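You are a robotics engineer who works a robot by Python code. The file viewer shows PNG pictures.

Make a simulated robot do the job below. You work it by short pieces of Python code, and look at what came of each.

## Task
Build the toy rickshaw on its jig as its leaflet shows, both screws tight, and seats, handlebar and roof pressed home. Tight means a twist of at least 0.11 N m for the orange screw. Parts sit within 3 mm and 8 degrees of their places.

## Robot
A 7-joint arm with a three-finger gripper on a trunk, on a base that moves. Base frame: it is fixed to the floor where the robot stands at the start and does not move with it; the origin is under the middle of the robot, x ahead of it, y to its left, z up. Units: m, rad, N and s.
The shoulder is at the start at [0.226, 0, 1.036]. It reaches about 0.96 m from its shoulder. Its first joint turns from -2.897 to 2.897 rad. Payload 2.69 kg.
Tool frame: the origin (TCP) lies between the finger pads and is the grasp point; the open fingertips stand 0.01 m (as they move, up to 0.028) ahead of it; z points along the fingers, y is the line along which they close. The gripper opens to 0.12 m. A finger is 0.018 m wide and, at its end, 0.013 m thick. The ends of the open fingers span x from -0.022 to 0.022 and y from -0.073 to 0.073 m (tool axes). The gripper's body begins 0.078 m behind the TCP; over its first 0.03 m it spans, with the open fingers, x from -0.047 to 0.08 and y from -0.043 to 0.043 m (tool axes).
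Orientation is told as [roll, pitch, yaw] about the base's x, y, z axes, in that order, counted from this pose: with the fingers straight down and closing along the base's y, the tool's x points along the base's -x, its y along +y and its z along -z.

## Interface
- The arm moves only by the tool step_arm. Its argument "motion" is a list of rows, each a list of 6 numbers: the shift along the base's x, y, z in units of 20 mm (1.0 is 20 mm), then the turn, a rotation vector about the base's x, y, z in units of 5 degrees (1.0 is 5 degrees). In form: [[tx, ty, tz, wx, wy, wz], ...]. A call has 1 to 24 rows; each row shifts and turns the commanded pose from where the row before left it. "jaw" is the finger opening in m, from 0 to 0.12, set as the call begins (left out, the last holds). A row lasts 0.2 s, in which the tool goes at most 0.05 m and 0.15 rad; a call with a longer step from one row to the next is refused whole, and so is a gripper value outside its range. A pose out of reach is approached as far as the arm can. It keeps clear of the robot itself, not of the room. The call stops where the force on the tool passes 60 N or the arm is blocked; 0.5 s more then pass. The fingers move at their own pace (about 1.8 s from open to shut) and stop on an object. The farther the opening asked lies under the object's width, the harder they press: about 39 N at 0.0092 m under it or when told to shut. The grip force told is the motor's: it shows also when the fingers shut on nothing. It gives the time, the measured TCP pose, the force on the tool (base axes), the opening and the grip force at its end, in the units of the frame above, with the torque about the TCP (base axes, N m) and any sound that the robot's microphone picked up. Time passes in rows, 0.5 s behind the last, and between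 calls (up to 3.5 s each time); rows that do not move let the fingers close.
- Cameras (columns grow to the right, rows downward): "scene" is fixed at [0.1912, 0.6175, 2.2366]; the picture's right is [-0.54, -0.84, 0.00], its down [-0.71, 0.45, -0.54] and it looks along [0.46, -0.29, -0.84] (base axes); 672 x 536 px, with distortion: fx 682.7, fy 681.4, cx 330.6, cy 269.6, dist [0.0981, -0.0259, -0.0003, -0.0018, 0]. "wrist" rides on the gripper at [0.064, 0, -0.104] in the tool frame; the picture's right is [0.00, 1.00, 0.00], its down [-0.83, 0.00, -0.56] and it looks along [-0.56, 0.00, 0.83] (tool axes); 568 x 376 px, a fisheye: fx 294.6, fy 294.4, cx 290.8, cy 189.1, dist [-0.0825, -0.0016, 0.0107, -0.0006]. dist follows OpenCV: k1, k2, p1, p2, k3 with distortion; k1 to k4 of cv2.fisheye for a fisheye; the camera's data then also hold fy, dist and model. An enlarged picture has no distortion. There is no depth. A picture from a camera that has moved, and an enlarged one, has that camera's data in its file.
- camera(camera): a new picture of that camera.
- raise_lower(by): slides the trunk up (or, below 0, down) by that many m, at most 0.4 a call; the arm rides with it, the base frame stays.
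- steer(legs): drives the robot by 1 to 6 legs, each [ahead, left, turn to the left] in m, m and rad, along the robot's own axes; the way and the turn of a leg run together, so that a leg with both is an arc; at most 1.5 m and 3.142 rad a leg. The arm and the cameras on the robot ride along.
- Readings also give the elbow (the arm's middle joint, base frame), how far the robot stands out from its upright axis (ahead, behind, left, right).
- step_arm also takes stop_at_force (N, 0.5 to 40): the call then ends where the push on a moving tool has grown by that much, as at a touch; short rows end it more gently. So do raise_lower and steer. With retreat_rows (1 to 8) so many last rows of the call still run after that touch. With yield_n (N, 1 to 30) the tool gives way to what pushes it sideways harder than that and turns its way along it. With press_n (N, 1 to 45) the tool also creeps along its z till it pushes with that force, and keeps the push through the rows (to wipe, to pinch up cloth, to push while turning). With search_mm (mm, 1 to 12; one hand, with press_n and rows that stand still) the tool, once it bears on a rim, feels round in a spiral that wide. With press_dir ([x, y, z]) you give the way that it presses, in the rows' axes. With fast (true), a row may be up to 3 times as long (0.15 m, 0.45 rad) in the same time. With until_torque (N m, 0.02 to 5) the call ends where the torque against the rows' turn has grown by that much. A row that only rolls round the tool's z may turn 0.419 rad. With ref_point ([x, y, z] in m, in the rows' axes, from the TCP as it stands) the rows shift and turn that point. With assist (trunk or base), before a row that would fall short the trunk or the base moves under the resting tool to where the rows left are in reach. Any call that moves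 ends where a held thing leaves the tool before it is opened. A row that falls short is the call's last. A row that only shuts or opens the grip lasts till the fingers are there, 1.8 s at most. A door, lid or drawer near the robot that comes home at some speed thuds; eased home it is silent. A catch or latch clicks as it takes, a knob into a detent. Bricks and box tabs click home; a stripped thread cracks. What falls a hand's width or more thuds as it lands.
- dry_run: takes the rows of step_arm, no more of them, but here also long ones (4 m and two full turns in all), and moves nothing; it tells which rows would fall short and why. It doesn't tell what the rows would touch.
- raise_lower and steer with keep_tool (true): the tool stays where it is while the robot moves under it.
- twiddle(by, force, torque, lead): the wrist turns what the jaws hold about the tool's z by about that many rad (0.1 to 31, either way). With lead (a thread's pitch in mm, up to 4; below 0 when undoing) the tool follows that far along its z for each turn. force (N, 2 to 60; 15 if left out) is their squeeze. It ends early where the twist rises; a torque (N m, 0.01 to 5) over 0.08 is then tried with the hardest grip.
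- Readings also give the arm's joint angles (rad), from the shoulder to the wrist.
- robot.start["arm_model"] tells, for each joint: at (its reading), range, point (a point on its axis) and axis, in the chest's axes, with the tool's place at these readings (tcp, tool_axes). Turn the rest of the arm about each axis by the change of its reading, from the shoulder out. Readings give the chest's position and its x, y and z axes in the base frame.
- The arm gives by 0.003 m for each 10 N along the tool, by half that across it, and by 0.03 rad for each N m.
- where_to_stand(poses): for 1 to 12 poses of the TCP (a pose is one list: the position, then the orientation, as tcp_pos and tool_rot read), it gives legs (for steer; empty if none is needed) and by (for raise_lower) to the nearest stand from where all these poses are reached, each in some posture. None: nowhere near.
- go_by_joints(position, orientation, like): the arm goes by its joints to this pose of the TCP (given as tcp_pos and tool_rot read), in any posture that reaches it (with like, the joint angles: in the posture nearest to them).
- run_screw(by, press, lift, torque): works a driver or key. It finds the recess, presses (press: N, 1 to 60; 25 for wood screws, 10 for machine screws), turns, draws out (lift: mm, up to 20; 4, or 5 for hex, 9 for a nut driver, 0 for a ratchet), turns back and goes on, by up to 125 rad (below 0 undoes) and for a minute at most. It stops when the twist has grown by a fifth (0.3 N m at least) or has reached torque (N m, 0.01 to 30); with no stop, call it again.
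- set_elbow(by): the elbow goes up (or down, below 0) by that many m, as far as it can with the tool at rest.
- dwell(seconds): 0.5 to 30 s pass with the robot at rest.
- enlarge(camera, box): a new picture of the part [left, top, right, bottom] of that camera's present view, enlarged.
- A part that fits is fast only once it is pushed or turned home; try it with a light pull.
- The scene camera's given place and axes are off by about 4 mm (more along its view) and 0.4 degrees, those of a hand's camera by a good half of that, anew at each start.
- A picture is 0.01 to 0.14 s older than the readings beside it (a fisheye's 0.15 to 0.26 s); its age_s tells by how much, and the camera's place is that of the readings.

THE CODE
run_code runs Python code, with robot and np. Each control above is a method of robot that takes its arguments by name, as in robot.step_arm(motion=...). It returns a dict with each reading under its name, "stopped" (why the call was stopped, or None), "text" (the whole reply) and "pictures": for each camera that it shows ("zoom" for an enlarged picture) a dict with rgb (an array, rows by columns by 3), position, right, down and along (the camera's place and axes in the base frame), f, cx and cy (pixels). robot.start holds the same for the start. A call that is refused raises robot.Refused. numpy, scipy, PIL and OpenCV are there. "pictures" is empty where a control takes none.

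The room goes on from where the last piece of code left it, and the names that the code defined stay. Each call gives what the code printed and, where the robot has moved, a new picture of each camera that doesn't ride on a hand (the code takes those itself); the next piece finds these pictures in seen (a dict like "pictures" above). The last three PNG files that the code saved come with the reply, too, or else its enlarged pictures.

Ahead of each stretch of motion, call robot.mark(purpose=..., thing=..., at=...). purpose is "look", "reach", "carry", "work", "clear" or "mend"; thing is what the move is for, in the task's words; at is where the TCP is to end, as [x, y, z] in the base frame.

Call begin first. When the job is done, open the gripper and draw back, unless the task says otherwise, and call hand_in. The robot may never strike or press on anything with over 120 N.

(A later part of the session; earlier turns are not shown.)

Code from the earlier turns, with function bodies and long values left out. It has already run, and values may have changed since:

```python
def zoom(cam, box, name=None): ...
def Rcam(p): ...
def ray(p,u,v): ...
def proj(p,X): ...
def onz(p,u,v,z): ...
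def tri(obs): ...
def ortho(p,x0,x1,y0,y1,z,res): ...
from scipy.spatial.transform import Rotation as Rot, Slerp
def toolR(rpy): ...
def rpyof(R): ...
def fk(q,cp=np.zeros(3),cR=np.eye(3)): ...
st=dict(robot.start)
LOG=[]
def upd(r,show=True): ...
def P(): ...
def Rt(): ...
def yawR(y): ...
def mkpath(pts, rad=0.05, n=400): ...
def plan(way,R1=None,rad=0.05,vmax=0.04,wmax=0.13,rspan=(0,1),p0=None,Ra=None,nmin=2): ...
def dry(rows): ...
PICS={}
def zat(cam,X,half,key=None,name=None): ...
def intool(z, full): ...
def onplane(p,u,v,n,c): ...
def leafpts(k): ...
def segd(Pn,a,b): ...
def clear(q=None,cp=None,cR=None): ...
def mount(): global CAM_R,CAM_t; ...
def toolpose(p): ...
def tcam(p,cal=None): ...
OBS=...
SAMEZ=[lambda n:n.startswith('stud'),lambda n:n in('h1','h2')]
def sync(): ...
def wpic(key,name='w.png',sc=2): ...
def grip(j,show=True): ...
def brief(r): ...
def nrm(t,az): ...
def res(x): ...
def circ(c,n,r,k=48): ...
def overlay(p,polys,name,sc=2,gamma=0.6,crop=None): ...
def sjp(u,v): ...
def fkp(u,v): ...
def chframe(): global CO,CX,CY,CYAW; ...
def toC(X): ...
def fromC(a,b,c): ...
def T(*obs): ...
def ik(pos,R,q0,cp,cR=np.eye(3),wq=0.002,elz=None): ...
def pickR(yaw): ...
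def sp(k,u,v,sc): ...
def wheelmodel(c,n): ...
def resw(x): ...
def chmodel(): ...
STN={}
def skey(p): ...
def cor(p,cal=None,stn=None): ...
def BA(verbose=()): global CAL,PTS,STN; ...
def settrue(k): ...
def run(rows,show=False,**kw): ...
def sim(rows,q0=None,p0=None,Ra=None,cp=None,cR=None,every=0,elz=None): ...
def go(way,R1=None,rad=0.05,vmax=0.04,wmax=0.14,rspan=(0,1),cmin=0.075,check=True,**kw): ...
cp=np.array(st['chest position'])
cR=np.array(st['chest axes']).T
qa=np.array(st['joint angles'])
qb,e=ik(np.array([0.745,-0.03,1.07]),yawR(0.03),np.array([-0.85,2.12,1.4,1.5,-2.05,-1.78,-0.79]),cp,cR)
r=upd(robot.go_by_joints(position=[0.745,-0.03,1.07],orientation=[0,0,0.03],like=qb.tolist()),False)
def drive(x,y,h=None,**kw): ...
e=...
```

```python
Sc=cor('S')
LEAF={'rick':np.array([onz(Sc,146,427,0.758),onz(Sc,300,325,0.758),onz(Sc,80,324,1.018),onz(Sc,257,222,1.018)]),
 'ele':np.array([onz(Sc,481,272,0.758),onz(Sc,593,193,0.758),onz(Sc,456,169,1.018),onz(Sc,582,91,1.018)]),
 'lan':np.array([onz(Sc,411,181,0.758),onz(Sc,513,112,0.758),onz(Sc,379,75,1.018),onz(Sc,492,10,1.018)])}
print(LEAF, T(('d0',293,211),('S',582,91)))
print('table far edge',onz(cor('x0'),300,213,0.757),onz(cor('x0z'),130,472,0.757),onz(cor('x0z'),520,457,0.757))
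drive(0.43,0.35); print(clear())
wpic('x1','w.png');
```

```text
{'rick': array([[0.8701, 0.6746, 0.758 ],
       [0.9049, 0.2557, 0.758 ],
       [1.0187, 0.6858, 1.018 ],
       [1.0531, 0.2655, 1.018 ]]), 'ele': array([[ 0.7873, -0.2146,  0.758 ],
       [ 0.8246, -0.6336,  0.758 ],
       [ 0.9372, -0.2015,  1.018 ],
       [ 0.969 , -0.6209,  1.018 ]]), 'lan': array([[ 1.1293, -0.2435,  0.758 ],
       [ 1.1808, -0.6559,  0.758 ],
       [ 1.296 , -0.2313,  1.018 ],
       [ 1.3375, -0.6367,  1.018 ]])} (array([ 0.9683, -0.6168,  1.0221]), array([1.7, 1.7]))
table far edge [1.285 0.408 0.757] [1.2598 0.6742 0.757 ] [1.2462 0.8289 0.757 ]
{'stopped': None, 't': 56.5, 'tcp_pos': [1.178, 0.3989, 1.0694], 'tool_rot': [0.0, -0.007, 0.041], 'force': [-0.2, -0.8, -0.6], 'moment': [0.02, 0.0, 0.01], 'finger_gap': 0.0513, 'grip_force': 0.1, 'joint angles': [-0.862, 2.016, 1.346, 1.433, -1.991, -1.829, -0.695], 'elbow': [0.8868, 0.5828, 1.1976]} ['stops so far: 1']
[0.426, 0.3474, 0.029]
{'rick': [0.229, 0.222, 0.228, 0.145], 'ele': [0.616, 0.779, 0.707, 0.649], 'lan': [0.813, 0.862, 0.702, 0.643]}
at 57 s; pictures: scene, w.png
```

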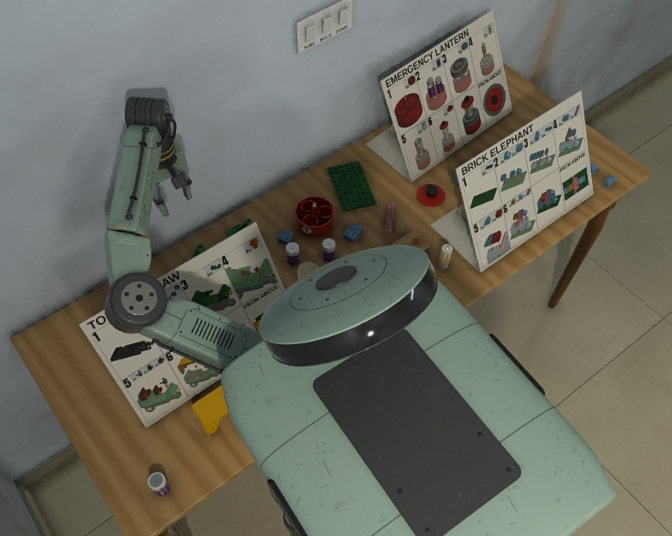

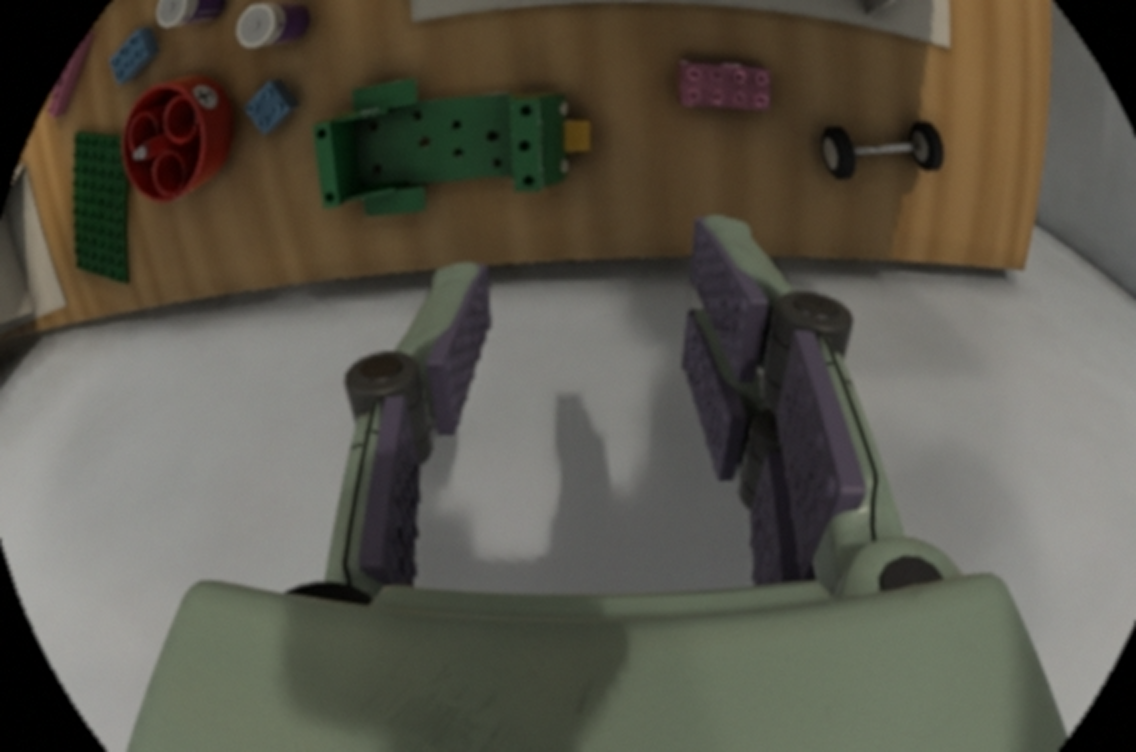

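```python
a=zat('wrist',(227,75),75,'b1'); overlay(cor(a),[],'a.png',2,0.6)
a=zat('wrist',(441,75),42,'x1z'); overlay(cor(a),[],'b.png',1,0.7)
zat('wrist',(195,75),45,'b1r'); zat('wrist',(255,72),45,'b1f')
overlay(cor('sbody'),[],'c.png',1.5,0.6)
c=cor('x1'); print(onz(c,419,76,0.778),onz(c,463,73,0.778), 'edge',onz(c,320,129,0.757),onz(c,511,133,0.757))
```

```text
[1.1711 0.5865 0.778 ] [1.1487 0.6676 0.778 ] edge [1.2801 0.4465 0.757 ] [1.24   0.8444 0.757 ]
at 57 s; pictures: a.png, b.png, c.png
```

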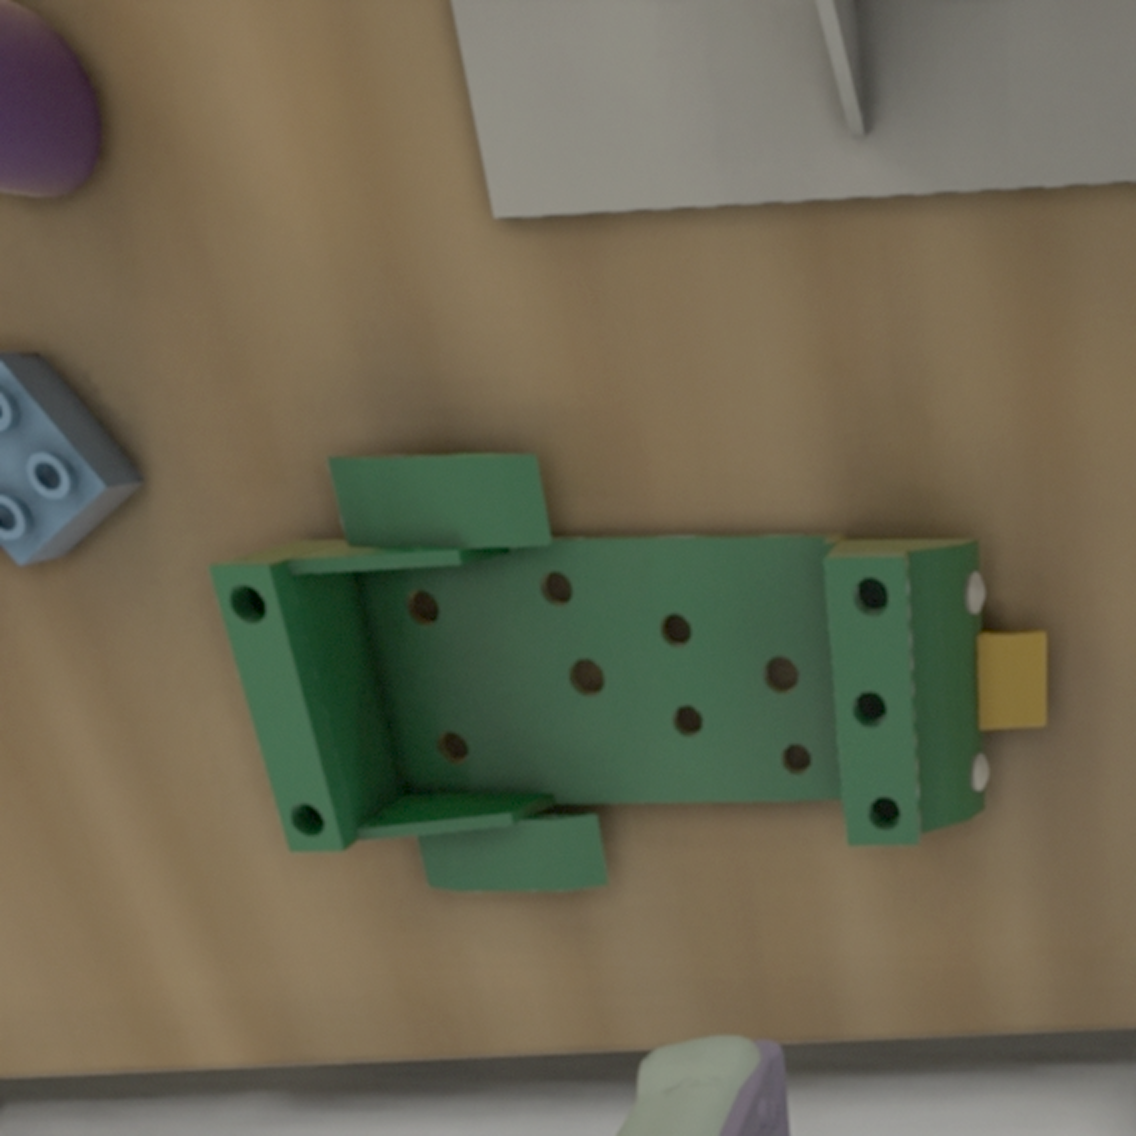

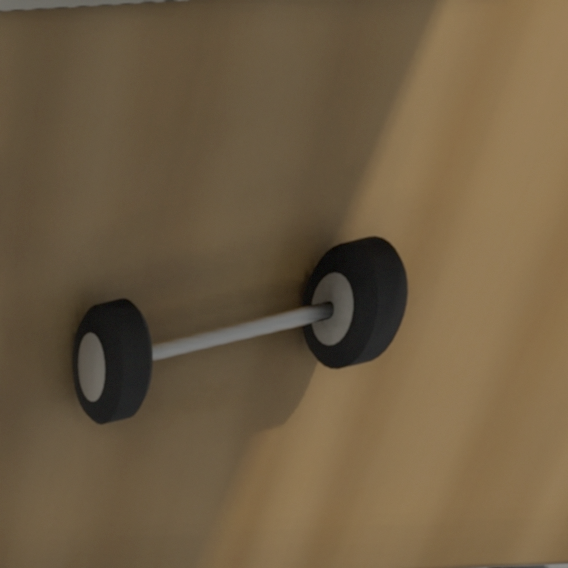

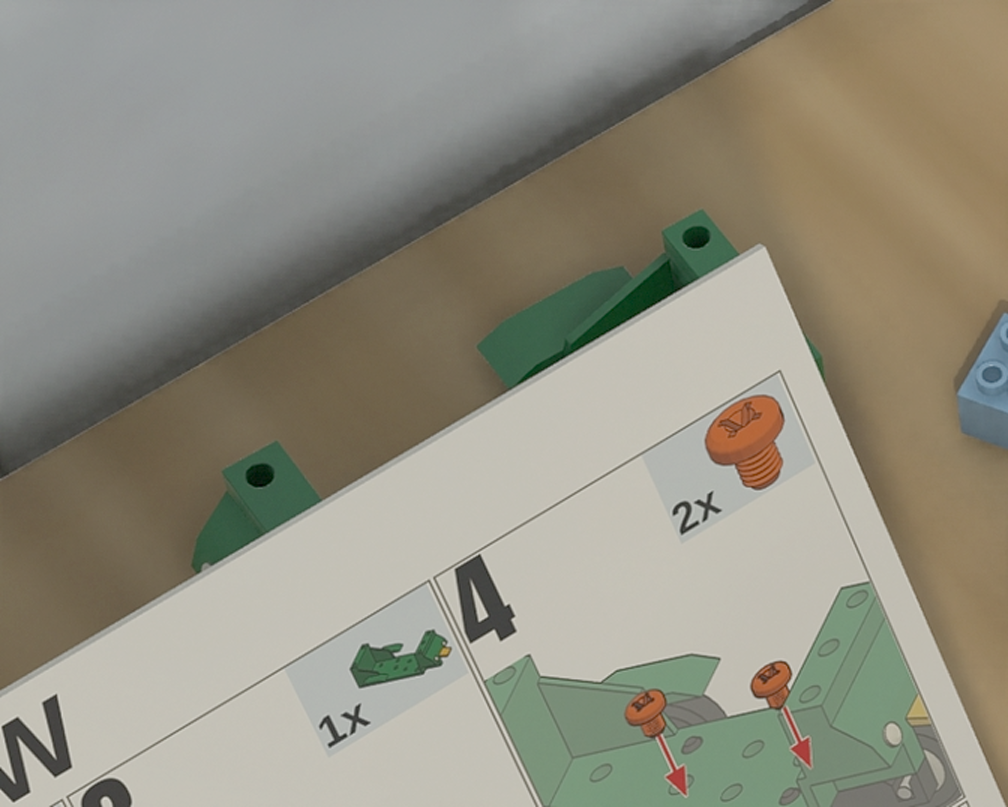

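```python
robot.mark(purpose='reach',thing='rear axle',at=[1.16,0.627,0.79])
r=go([[1.165,0.60,0.97],[1.16,0.627,0.865]],yawR(0.27),rad=0.1,jaw=0.12); print(clear())
wpic('x2','w.png'); a=zat('wrist',[1.16,0.627,0.778],95,'x2z','a.png');
```

```text
11 [1.16  0.627 0.865] [-1.22  1.72  1.56  1.49 -1.72 -1.59 -0.52] 0.0 elb [0.8  0.68 1.09] {'rick': 0.08, 'ele': 0.616, 'lan': 0.813}
rows 12 emax 0.0 cmin 0.08
{'stopped': None, 't': 59.4, 'tcp_pos': [1.1604, 0.6281, 0.8661], 'tool_rot': [-0.001, 0.001, 0.271], 'force': [-0.2, -0.9, 0.1], 'moment': [0.01, 0.0, 0.0], 'finger_gap': 0.1194, 'grip_force': 0.1, 'joint angles': [-1.215, 1.707, 1.55, 1.482, -1.707, -1.604, -0.515], 'elbow': [0.8019, 0.6824, 1.0863]} ['stops so far: 1']
{'rick': [0.22, 0.121, 0.079, 0.137], 'ele': [0.616, 0.891, 0.862, 0.858], 'lan': [0.813, 0.988, 0.873, 0.866]}
at 59 s; pictures: scene, w.png, a.png
```

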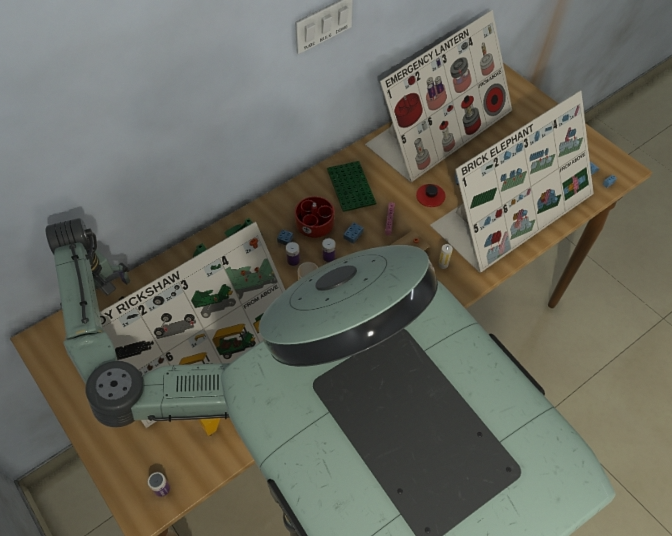

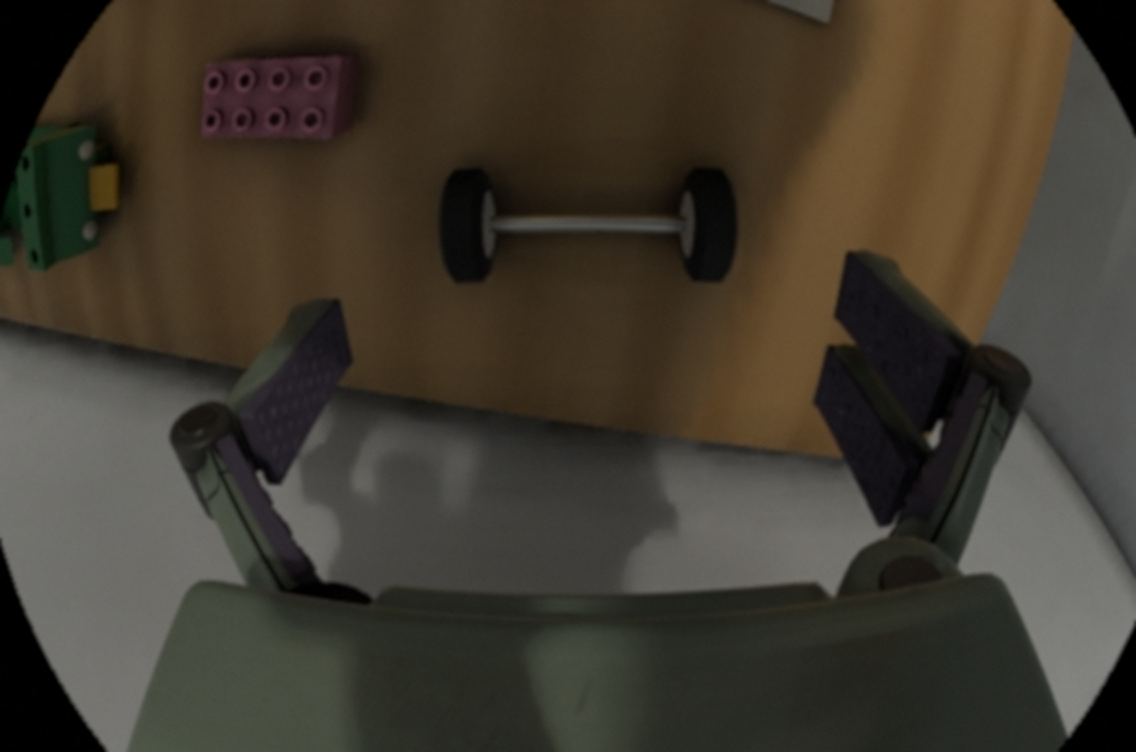

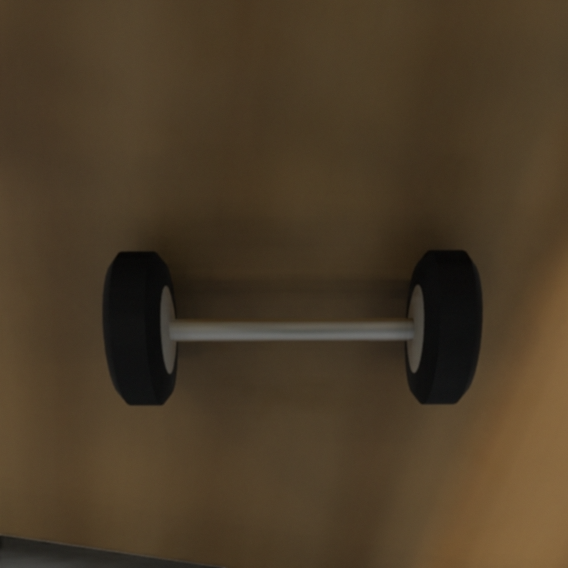

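```python
c=cor('x2z'); print(T(('x2z',413,328.5),('x1z',329,309)))
e1=onz(c,172,330,0.778); e2=onz(c,413,328.5,0.778); print(e1,e2,(e1+e2)/2,np.linalg.norm(e2-e1),np.arctan2(e1[0]-e2[0],e2[1]-e1[1]), np.linalg.norm(onz(c,103,310,0.79)-onz(c,483,308,0.79)))
zat('wrist',(38,95),38,'b2')
r=upd(robot.set_elbow(by=0.15),False); brief(r); sync(); print(clear())
a=zat('wrist',[1.16,0.627,0.778],95,'x3z'); AXc=(e1+e2)/2
overlay(cor(a),[e1[None],e2[None]],'a.png',1)
sim(plan([[AXc[0],AXc[1],0.79]],yawR(0.27),vmax=0.02),every=1);
```

```text
(array([1.1502, 0.6604, 0.7776]), array([0.6, 0.6]))
[1.1682 0.5942 0.778 ] [1.1495 0.66   0.778 ] [1.1589 0.6271 0.778 ] 0.06843310282719176 0.2769014129329797 0.09971969173888837
{'stopped': None, 't': 60.7, 'tcp_pos': [1.1604, 0.628, 0.8659], 'tool_rot': [0.001, -0.001, 0.271], 'force': [-0.2, -0.4, -0.7], 'moment': [-0.05, 0.03, 0.02], 'finger_gap': 0.1194, 'grip_force': 0.0, 'joint angles': [-1.096, 2.143, 2.1, 1.484, -2.243, -1.187, -0.337], 'elbow': [0.8171, 0.6238, 1.2154]} ['out of reach, approached as far as the arm can: row 1', 'stops so far: 1']
{'rick': [0.285, 0.196, 0.129, 0.137], 'ele': [0.616, 0.856, 0.853, 0.858], 'lan': [0.812, 0.961, 0.873, 0.866]}
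0 [1.1594 0.6265 0.8556] [-1.1   2.13  2.11  1.5  -2.23 -1.17 -0.35] 0.0 elb [0.82 0.62 1.21] {'rick': 0.121, 'ele': 0.616, 'lan': 0.812}
1 [1.1593 0.6267 0.8369] [-1.09  2.11  2.13  1.5  -2.21 -1.14 -0.36] 0.0 elb [0.82 0.63 1.2 ] {'rick': 0.107, 'ele': 0.616, 'lan': 0.812}
2 [1.1591 0.6268 0.8181] [-1.08  2.08  2.15  1.51 -2.19 -1.11 -0.37] 0.0 elb [0.83 0.63 1.2 ] {'rick': 0.093, 'ele': 0.616, 'lan': 0.812}
3 [1.159  0.627  0.7994] [-1.07  2.06  2.17  1.51 -2.17 -1.08 -0.38] 0.0 elb [0.83 0.63 1.19] {'rick': 0.079, 'ele': 0.616, 'lan': 0.812}
4 [1.1589 0.6271 0.79  ] [-1.07  2.04  2.18  1.51 -2.16 -1.07 -0.38] 0.0 elb [0.83 0.63 1.18] {'rick': 0.072, 'ele': 0.616, 'lan': 0.812}
rows 5 emax 0.0 cmin 0.072
at 61 s; pictures: scene, a.png
```

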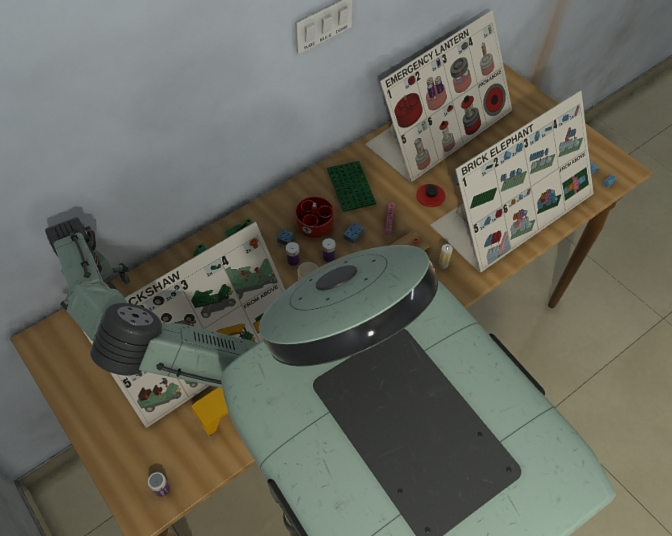

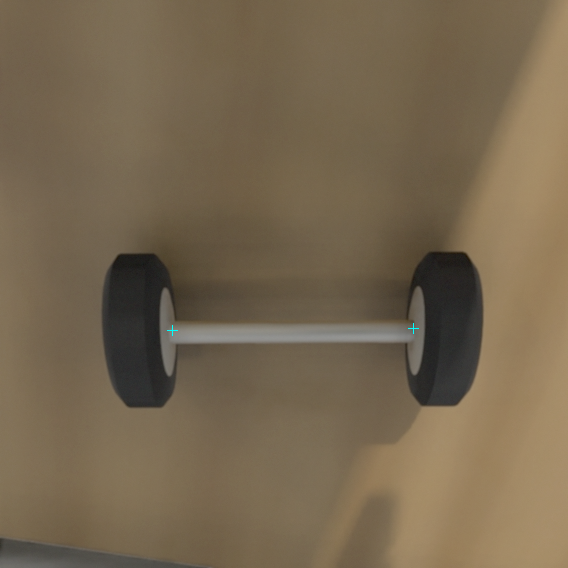

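```python
r=go([[AXc[0]+0.0003,AXc[1],0.790]],yawR(0.277),vmax=0.02,cmin=0.07,stop_at_force=4); print(clear(),P())
a=zat('wrist',AXc,140,'x4z'); overlay(cor(a),[e1[None],e2[None]],'a.png',1)
```

```text
4 [1.1592 0.6271 0.79  ] [-1.07  2.04  2.18  1.51 -2.16 -1.07 -0.39] 0.0 elb [0.83 0.63 1.18] {'rick': 0.073, 'ele': 0.616, 'lan': 0.812}
rows 5 emax 0.0 cmin 0.073
{'stopped': None, 't': 64.0, 'tcp_pos': [1.1602, 0.6278, 0.7913], 'tool_rot': [-0.002, 0.003, 0.279], 'force': [-0.5, -0.2, -0.2], 'moment': [0.01, 0.03, 0.0], 'finger_gap': 0.1194, 'grip_force': 0.0, 'joint angles': [-1.15, 1.89, 1.962, 1.496, -1.944, -1.227, -0.469], 'elbow': [0.8194, 0.6609, 1.1371]} ['stops so far: 1']
{'rick': [0.234, 0.124, 0.057, 0.138], 'ele': [0.616, 0.877, 0.858, 0.86], 'lan': [0.813, 0.974, 0.87, 0.867]} [1.1605 0.6275 0.792 ]
at 64 s; pictures: scene, a.png
```

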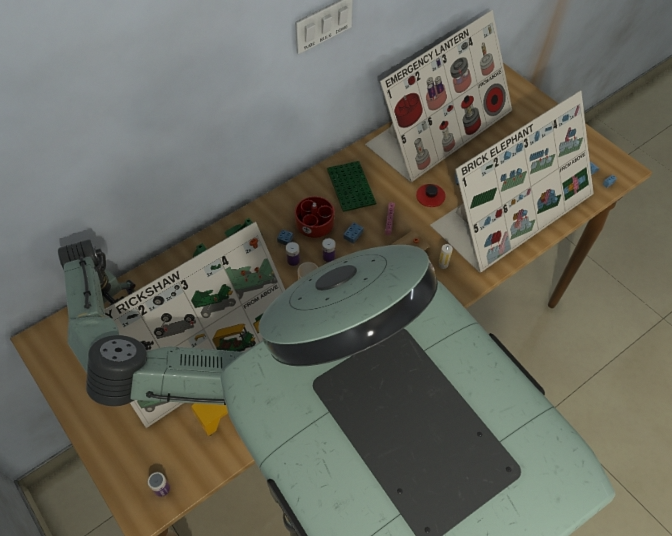

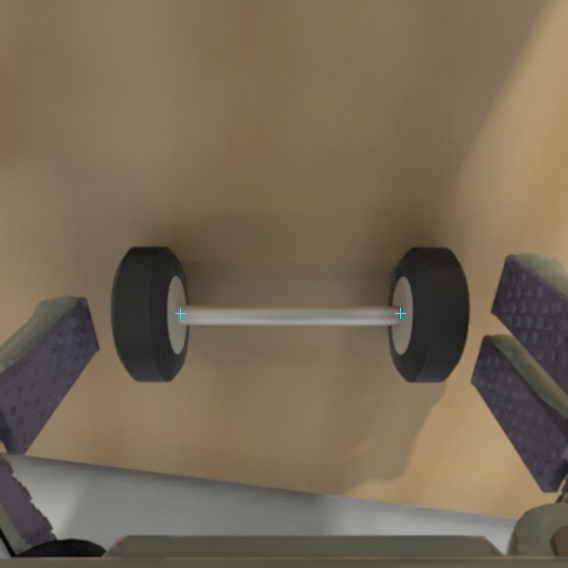

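```python
r=grip(0.092,False); brief(r); sync()
assert 0.094<r['finger_gap']<0.103 and r['grip_force']>8
robot.mark(purpose='carry',thing='rear axle',at=fromC(-51,0,7).round(4).tolist())
r=go([P()+[0,0,0.20],[1.13,0.53,1.095]],yawR(0.0),rad=0.08,rspan=(0.4,1),cmin=0.05); print(clear())
a=zat('wrist',(295,150),140,'x5z','a.png'); zoom('scene',[70,210,310,440],'b.png');
```

```text
{'stopped': None, 't': 65.0, 'tcp_pos': [1.1602, 0.6278, 0.7915], 'tool_rot': [-0.002, 0.003, 0.279], 'force': [0.3, 0.4, 1.3], 'moment': [-0.02, 0.01, 0.0], 'finger_gap': 0.0978, 'grip_force': 22.3, 'joint angles': [-1.15, 1.892, 1.963, 1.496, -1.944, -1.227, -0.469], 'elbow': [0.8194, 0.6609, 1.1371]} ['mean force: [0.06, 0.13, 0.35]', 'stops so far: 1']
11 [1.13  0.53  1.095] [-1.19  2.14  1.4   1.45 -2.13 -1.78 -0.35] 0.0 elb [0.79 0.62 1.24] {'rick': 0.125, 'ele': 0.616, 'lan': 0.783}
rows 12 emax 0.0 cmin 0.064
{'stopped': None, 't': 67.8, 'tcp_pos': [1.1283, 0.5317, 1.0934], 'tool_rot': [-0.002, -0.003, 0.0], 'force': [-1.1, 0.3, -0.4], 'moment': [0.01, 0.01, 0.03], 'finger_gap': 0.0978, 'grip_force': 22.6, 'joint angles': [-1.171, 2.051, 1.3, 1.459, -2.039, -1.859, -0.4], 'elbow': [0.8003, 0.6371, 1.2097]} ['stops so far: 1']
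{'rick': [0.293, 0.266, 0.264, 0.123], 'ele': [0.616, 0.86, 0.819, 0.762], 'lan': [0.813, 0.968, 0.842, 0.785]}
at 68 s; pictures: scene, a.png, b.png
```

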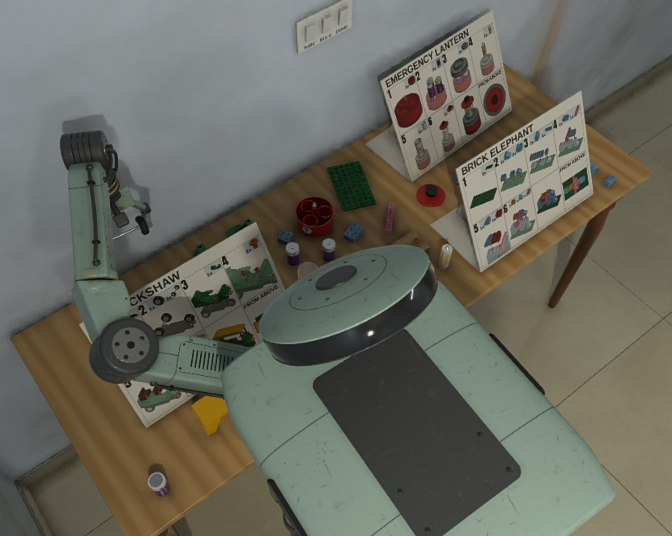

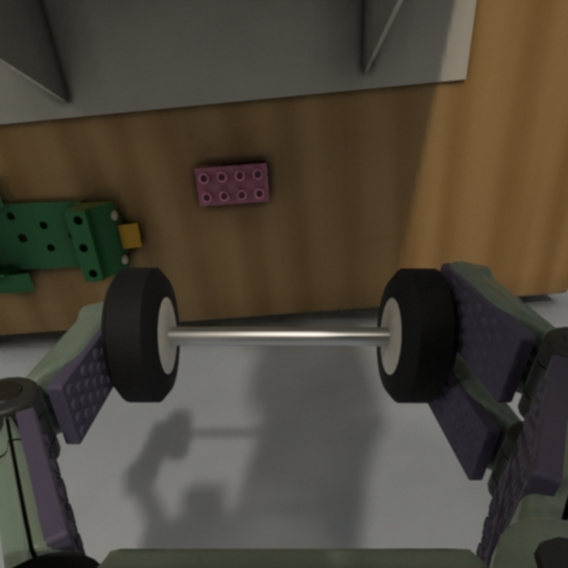

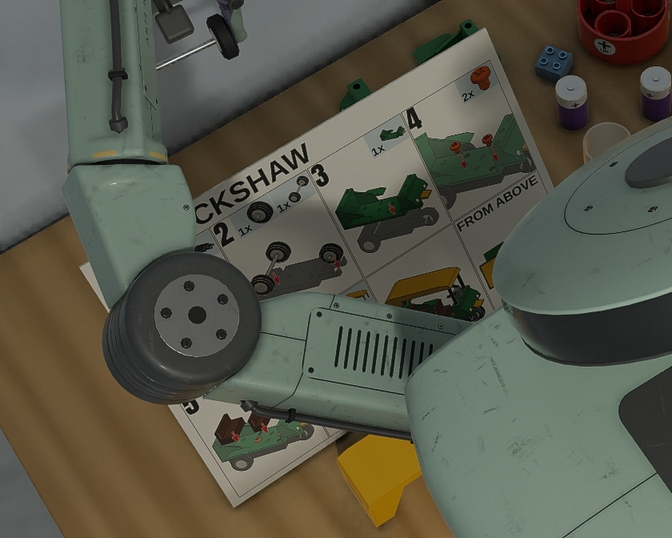

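```python
a=tcam('x5z'); l=onplane(a,171,335,[0,1,0],-0.0342); r_=onplane(a,388,336,[0,1,0],0.0342); print(l,r_, onplane(a,171,335,[0,0,1],0.0138),onplane(a,388,336,[0,0,1],0.0138))
G=fromC(-51,0,0)
rows=plan([[0.93,0.2,1.085],[G[0],G[1],0.97],[G[0],G[1],0.85]],yawR(CYAW),rad=0.1,rspan=(0,0.9)); sim(rows,every=2); dry(rows);
```

```text
[ 0.0008 -0.0342  0.0127] [0.001  0.0342 0.0118] [ 0.0003 -0.0345  0.0138] [-0.0001  0.0348  0.0138]
0 [1.1234 0.5224 1.0936] [-1.18  2.05  1.29  1.49 -2.05 -1.86 -0.41] 0.0 elb [0.8  0.64 1.21] {'rick': 0.118, 'ele': 0.616, 'lan': 0.777}
2 [1.0981 0.4803 1.0925] [-1.2   2.05  1.23  1.63 -2.09 -1.84 -0.43] 0.0 elb [0.79 0.64 1.21] {'rick': 0.097, 'ele': 0.616, 'lan': 0.742}
4 [1.0577 0.4129 1.0907] [-1.19  2.06  1.14  1.81 -2.17 -1.82 -0.46] 0.0 elb [0.79 0.64 1.22] {'rick': 0.075, 'ele': 0.616, 'lan': 0.689}
6 [1.0172 0.3454 1.0889] [-1.13  2.08  1.07  1.95 -2.24 -1.78 -0.5 ] 0.0 elb [0.81 0.62 1.23] {'rick': 0.077, 'ele': 0.557, 'lan': 0.641}
8 [0.9768 0.278  1.087 ] [-1.02  2.12  1.02  2.04 -2.31 -1.74 -0.53] 0.0 elb [0.83 0.6  1.24] {'rick': 0.102, 'ele': 0.486, 'lan': 0.598}
10 [0.9349 0.2127 1.0753] [-0.86  2.14  1.01  2.11 -2.35 -1.68 -0.57] 0.0 elb [0.86 0.56 1.25] {'rick': 0.141, 'ele': 0.418, 'lan': 0.561}
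12 [0.8921 0.1531 1.0476] [-0.65  2.14  1.05  2.18 -2.32 -1.61 -0.63] 0.0 elb [0.9  0.51 1.25] {'rick': 0.19, 'ele': 0.359, 'lan': 0.529}
14 [0.8504 0.1005 1.0067] [-0.42  2.14  1.16  2.23 -2.26 -1.51 -0.65] 0.0 elb [0.94 0.45 1.24] {'rick': 0.235, 'ele': 0.312, 'lan': 0.503}
16 [0.8199 0.0623 0.9461] [-0.21  2.12  1.34  2.28 -2.13 -1.38 -0.63] 0.0 elb [0.96 0.39 1.23] {'rick': 0.225, 'ele': 0.277, 'lan': 0.474}
18 [0.8103 0.0504 0.8795] [-0.1   2.06  1.53  2.32 -1.97 -1.27 -0.67] 0.0 elb [0.97 0.36 1.21] {'rick': 0.201, 'ele': 0.263, 'lan': 0.45}
20 [0.8102 0.0503 0.85  ] [-0.07  2.04  1.61  2.34 -1.89 -1.23 -0.7 ] 0.0 elb [0.98 0.35 1.2 ] {'rick': 0.187, 'ele': 0.262, 'lan': 0.443}
rows 21 emax 0.0 cmin 0.072
every row is in reach
at 68 s; pictures: scene
```

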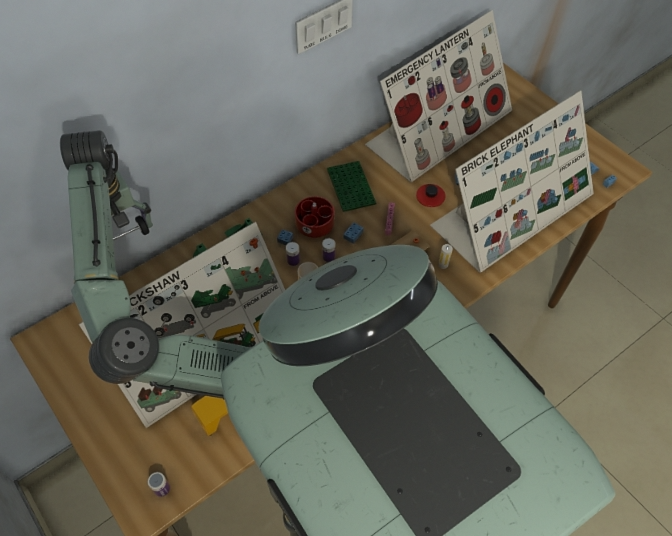

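```python
r=run(rows); brief(r); print(sync(),clear())
axt=np.array([0.0005,0.0,0.013])
wpic('g1','w.png'); a=zat('wrist',fromC(-20,0,0),110,'g1z'); overlay(cor(a),chmodel(),'a.png',2)
```

```text
{'stopped': None, 't': 72.6, 'tcp_pos': [0.8105, 0.0467, 0.8498], 'tool_rot': [-0.003, 0.006, -1.473], 'force': [0.9, 1.0, -1.2], 'moment': [0.01, -0.01, 0.03], 'finger_gap': 0.0978, 'grip_force': 22.9, 'joint angles': [-0.058, 1.792, 1.513, 2.327, -1.778, -1.463, -0.766], 'elbow': [1.006, 0.3483, 1.1192]} ['stops so far: 1']
(array([0.8104, 0.0476, 0.8499]), array([-0.0022,  0.0062, -1.475 ])) {'rick': [0.107, 0.107, 0.134, 0.246], 'ele': [0.557, 0.448, 0.285, 0.258], 'lan': [0.653, 0.576, 0.527, 0.441]}
at 73 s; pictures: scene, w.png, a.png
```

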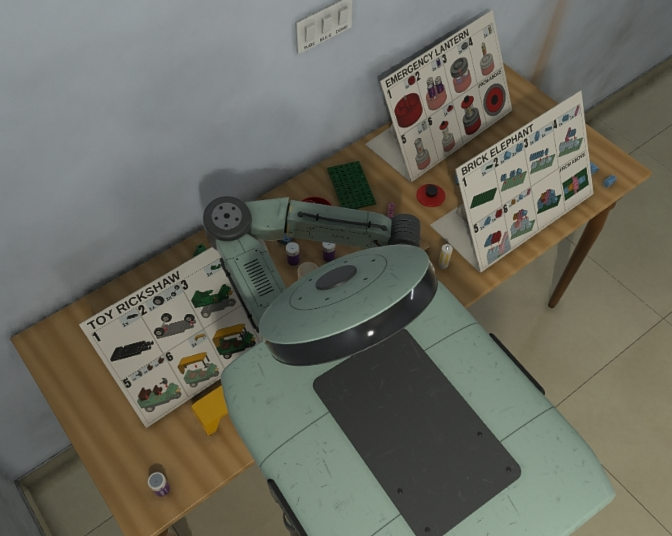

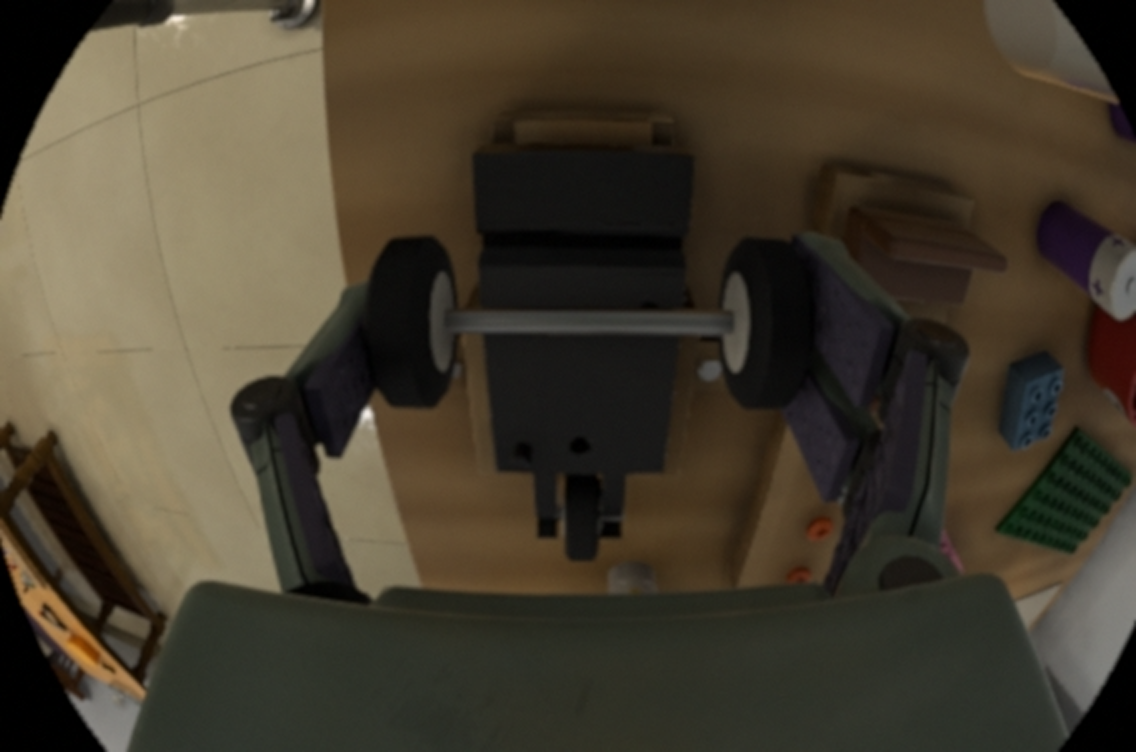

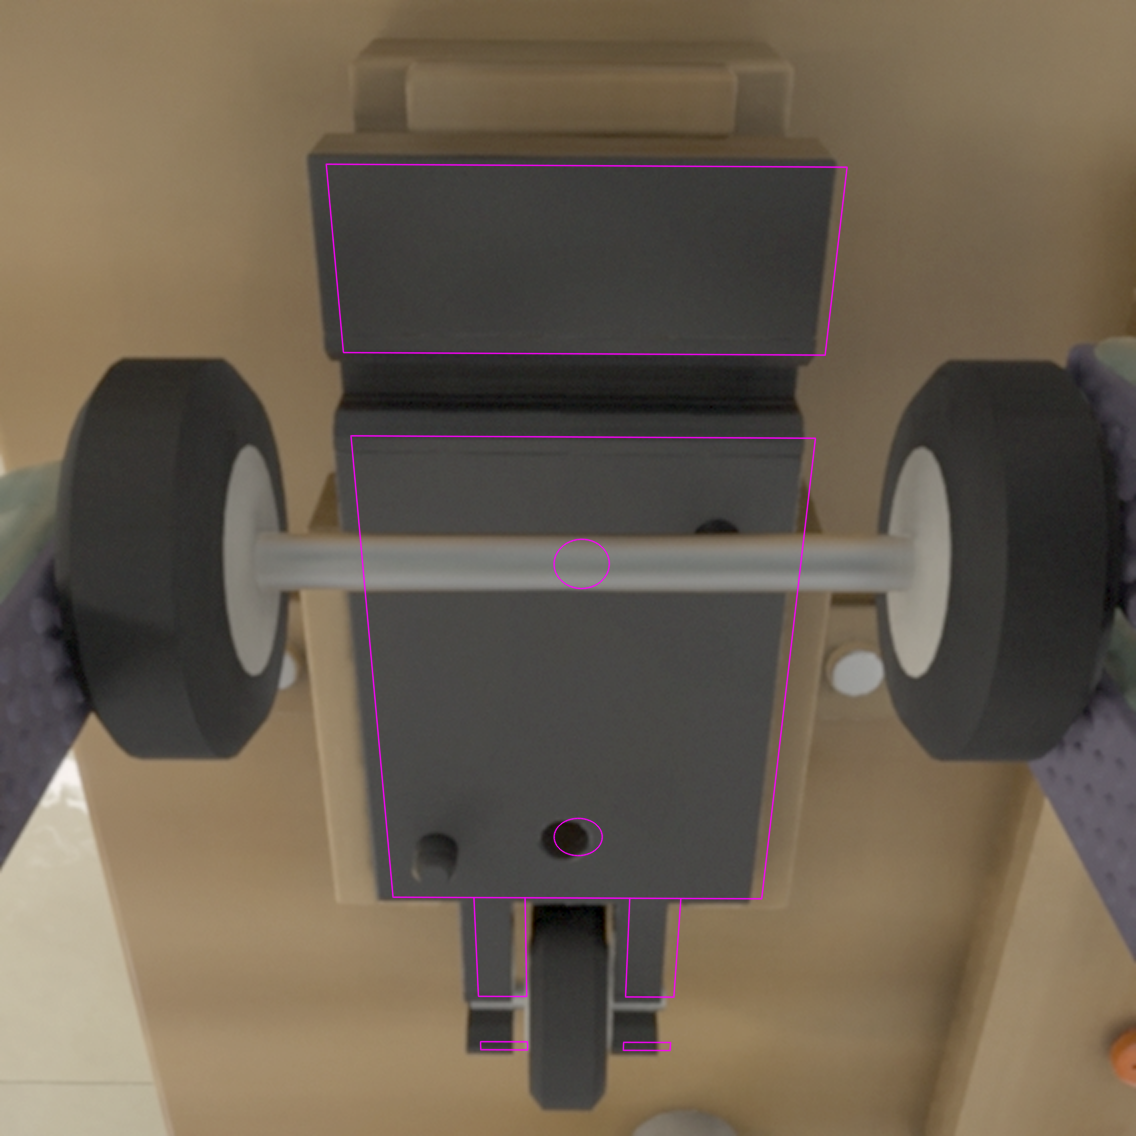

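```python
OBS['h1']+=[sp('g1z',565,839,2),('j1all',279,210)]; OBS['h2'].append(('j1all',233,384))
OBS['cFN'].append(sp('g1z',378,900,2)); OBS['cFF']+=[sp('g1z',751,901,2)]; OBS['cRF'].append(sp('g1z',835,159,2))
OBS['cRN']=[sp('g1z',308,154,2),('j0z',561,183),('sj',241,406)]
OBS['bolt2']=[sp('g1z',857,673,2),('sj',280,156)]
OBS['fkN'].append(sp('g1z',466,1053,2)); OBS['fkF'].append(sp('g1z',659,1054,2))
OBS['sc1'].append(sp('g1',820,528,2))
SAMEZ[1]=lambda n:n in('h1','h2','cFN','cFF','cRF','cRN','fkN','fkF')
s=BA(('h1','h2','sc1','sc2')); chframe(); print(STN[skey(PICS['g1z'])])
for n in('h1','h2','cFN','cFF','fkN','fkF','cRF','cRN','pin1'): print(n,toC(PTS[n]))
settrue('g1z'); print('axle',toC(P()+Rt()@axt)); c=cor('g1z'); print(toC(onz(c,285,226.5,CO[2])),toC(onz(c,285,169,CO[2])))
```

```text
cal [ 0.0024 -0.0022 -0.0061 -0.0035  0.0038  0.0041  0.0028 -0.0023  0.0012  0.004   0.0011  0.001 ] 
sd [0.0004 0.0003 0.001  0.0016 0.0019 0.0016 0.0043 0.0044 0.0042 0.0029 0.0029 0.0018] 
tipz,ins [ 0.009   0.027   0.0264 -0.    ] rms 0.46790653977232505
lanc [ 1.2071 -0.5916  0.8174] [1.4 1.3 2.1 0.6]
h1 [ 0.8172 -0.026   0.7938] [0.1 0.1 0.1 0.1 0.1]
h2 [0.8126 0.025  0.7938] [0.2 0.1 0.1]
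sc1 [ 0.9431 -0.0841  0.78  ] [0.1 0.5 0.9 1.2]
sc2 [ 0.9468 -0.1242  0.7801] [0.1 0.1 0. ]
chassis [ 0.8149 -0.0005  0.7938] -1.4819693703377927 0.08882695645710381
[ 0.0019 -0.0002 -0.0004  0.     -0.0008 -0.    ]
h1 [25.6049  0.0243 -0.0131]
h2 [-25.6049  -0.0243   0.0131]
cFN [ 39.0932 -31.9261  -0.0151]
cFF [39.275  31.6737 -0.0465]
fkN [ 77.2561 -17.8845   0.0295]
fkF [77.4462 17.8359 -0.0116]
cRF [-80.7515  31.6588  -0.0279]
cRN [-80.5872 -31.6064  -0.025 ]
pin1 [ 27.3512 -21.081    7.312 ]
axle [-48.544    1.6614  42.6763]
[-42.5058   0.206    0.    ] [-58.4658   0.0452   0.    ]
at 73 s; pictures: none, as the robot has not moved
```

```python
Rg=yawR(CYAW); Pg=fromC(-50.8,0,-6.8)-Rg@axt
r=go([Pg+[0,0,0.028],Pg],Rg,vmax=0.012,rad=0.01,stop_at_force=4,rspan=(0,0.5)); print(toC(P()+Rt()@axt),clear())
a=zat('wrist',fromC(-45,0,0),135,'g2z'); overlay(cor(a),chmodel()+[np.array([fromC(-50.8,-34,-6.5),fromC(-50.8,34,-6.5)])],'a.png',2)
```

```text
6 [0.8104 0.0496 0.8   ] [-0.05  1.74  1.64  2.35 -1.64 -1.4  -0.78] 0.0 elb [1.01 0.35 1.09] {'rick': 0.083, 'ele': 0.261, 'lan': 0.435}
rows 7 emax 0.0 cmin 0.083
{'stopped': "stopped in row 7: the force on the tool changed by as much as was asked; the commanded pose now lies on the row's line, as far along as the tool got", 't': 75.4, 'tcp_pos': [0.8094, 0.052, 0.8063], 'tool_rot': [-0.003, -0.005, -1.482], 'force': [-0.2, 0.1, -0.6], 'moment': [0.0, -0.02, -0.03], 'finger_gap': 0.0978, 'grip_force': 22.5, 'joint angles': [-0.056, 1.733, 1.621, 2.36, -1.648, -1.415, -0.787], 'elbow': [1.0122, 0.3469, 1.0919]} ['stops so far: 1', "stopped in row 7: the force on the tool changed by as much as was asked; the commanded pose now lies on the row's line, as far along as the tool got"]
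[-53.0218  -0.3947  -1.0605] {'rick': [0.082, 0.082, 0.11, 0.231], 'ele': [0.554, 0.444, 0.283, 0.263], 'lan': [0.646, 0.567, 0.514, 0.438]}
at 75 s; pictures: scene, a.png
```

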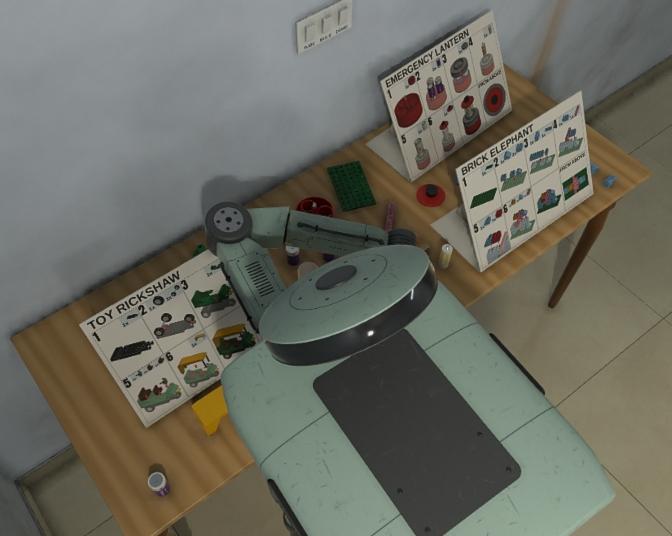

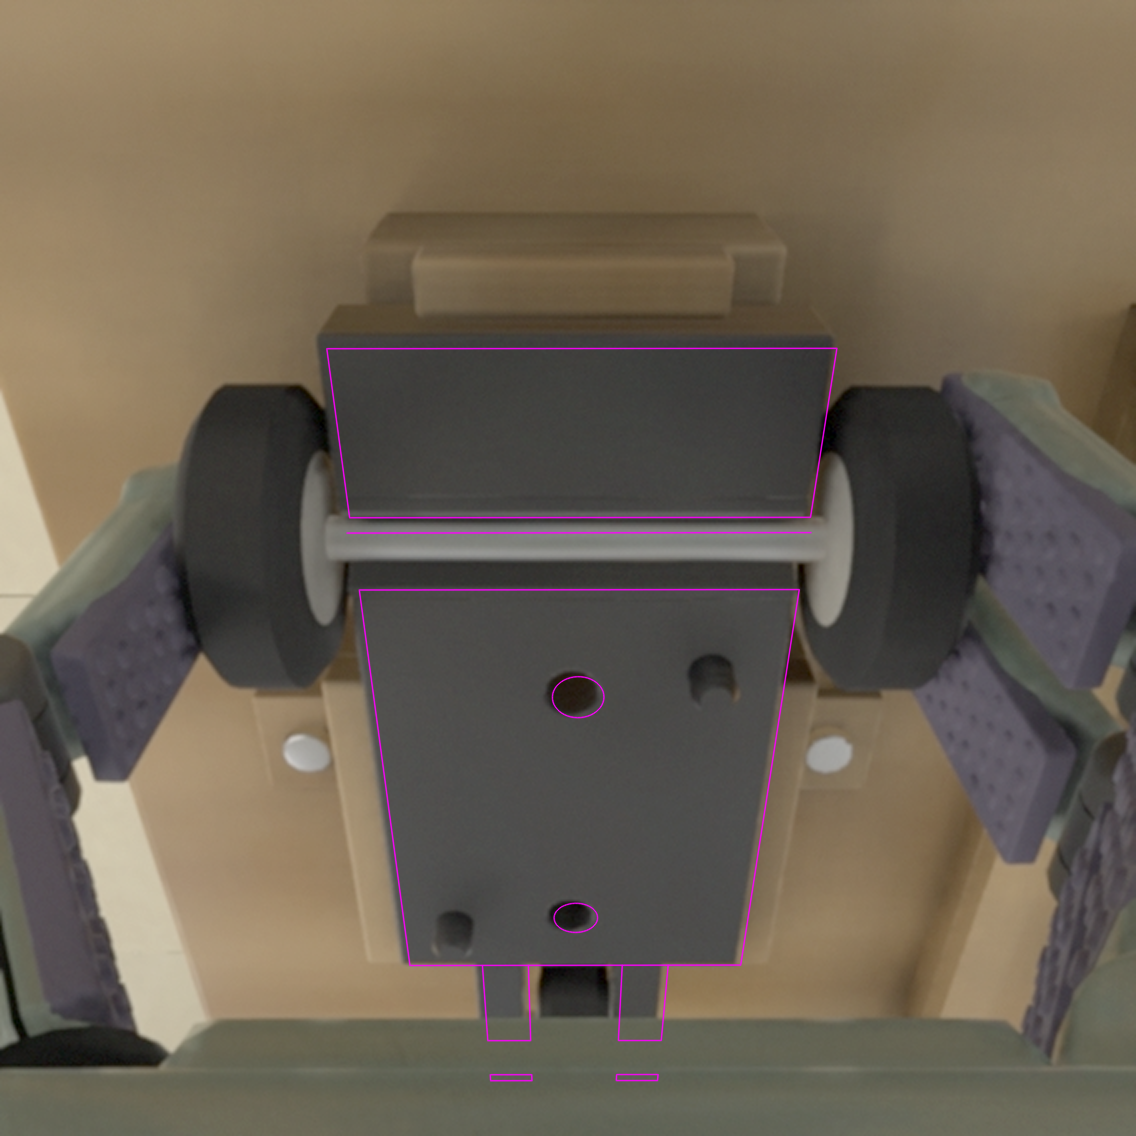

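```python
p_old=P(); print(p_old,sync())
r=go([P()+CX*0.0022+[0,0,-0.0015],P()+CX*0.0024+[0,0,-0.006]],None,vmax=0.003,rad=0.001,stop_at_force=5,cmin=0.07); print(toC(P()+Rt()@axt),clear())
a=zat('wrist',fromC(-45,0,0),135,'g3z'); overlay(cor(a),chmodel()+[np.array([fromC(-50.8,-34,-6.5),fromC(-50.8,34,-6.5)])],'a.png',2,crop=(0,130,568,400))
```

```text
[0.8099 0.0518 0.8058] (array([0.8099, 0.0518, 0.8058]), array([-0.0017, -0.0044, -1.4841]))
3 [0.8101 0.0495 0.7998] [-0.05  1.73  1.64  2.35 -1.63 -1.41 -0.78] 0.0 elb [1.01 0.35 1.09] {'rick': 0.079, 'ele': 0.261, 'lan': 0.435}
rows 4 emax 0.0 cmin 0.079
{'stopped': None, 't': 76.5, 'tcp_pos': [0.8085, 0.0513, 0.8002], 'tool_rot': [-0.003, -0.005, -1.482], 'force': [0.2, -0.1, 1.8], 'moment': [0.0, -0.04, 0.02], 'finger_gap': 0.0978, 'grip_force': 22.0, 'joint angles': [-0.047, 1.724, 1.641, 2.354, -1.63, -1.408, -0.789], 'elbow': [1.0115, 0.3436, 1.0905]} ['stops so far: 1']
[-50.9751  -0.9493  -6.9485] {'rick': [0.079, 0.079, 0.108, 0.232], 'ele': [0.551, 0.441, 0.28, 0.261], 'lan': [0.642, 0.563, 0.51, 0.436]}
at 77 s; pictures: scene, a.png
```

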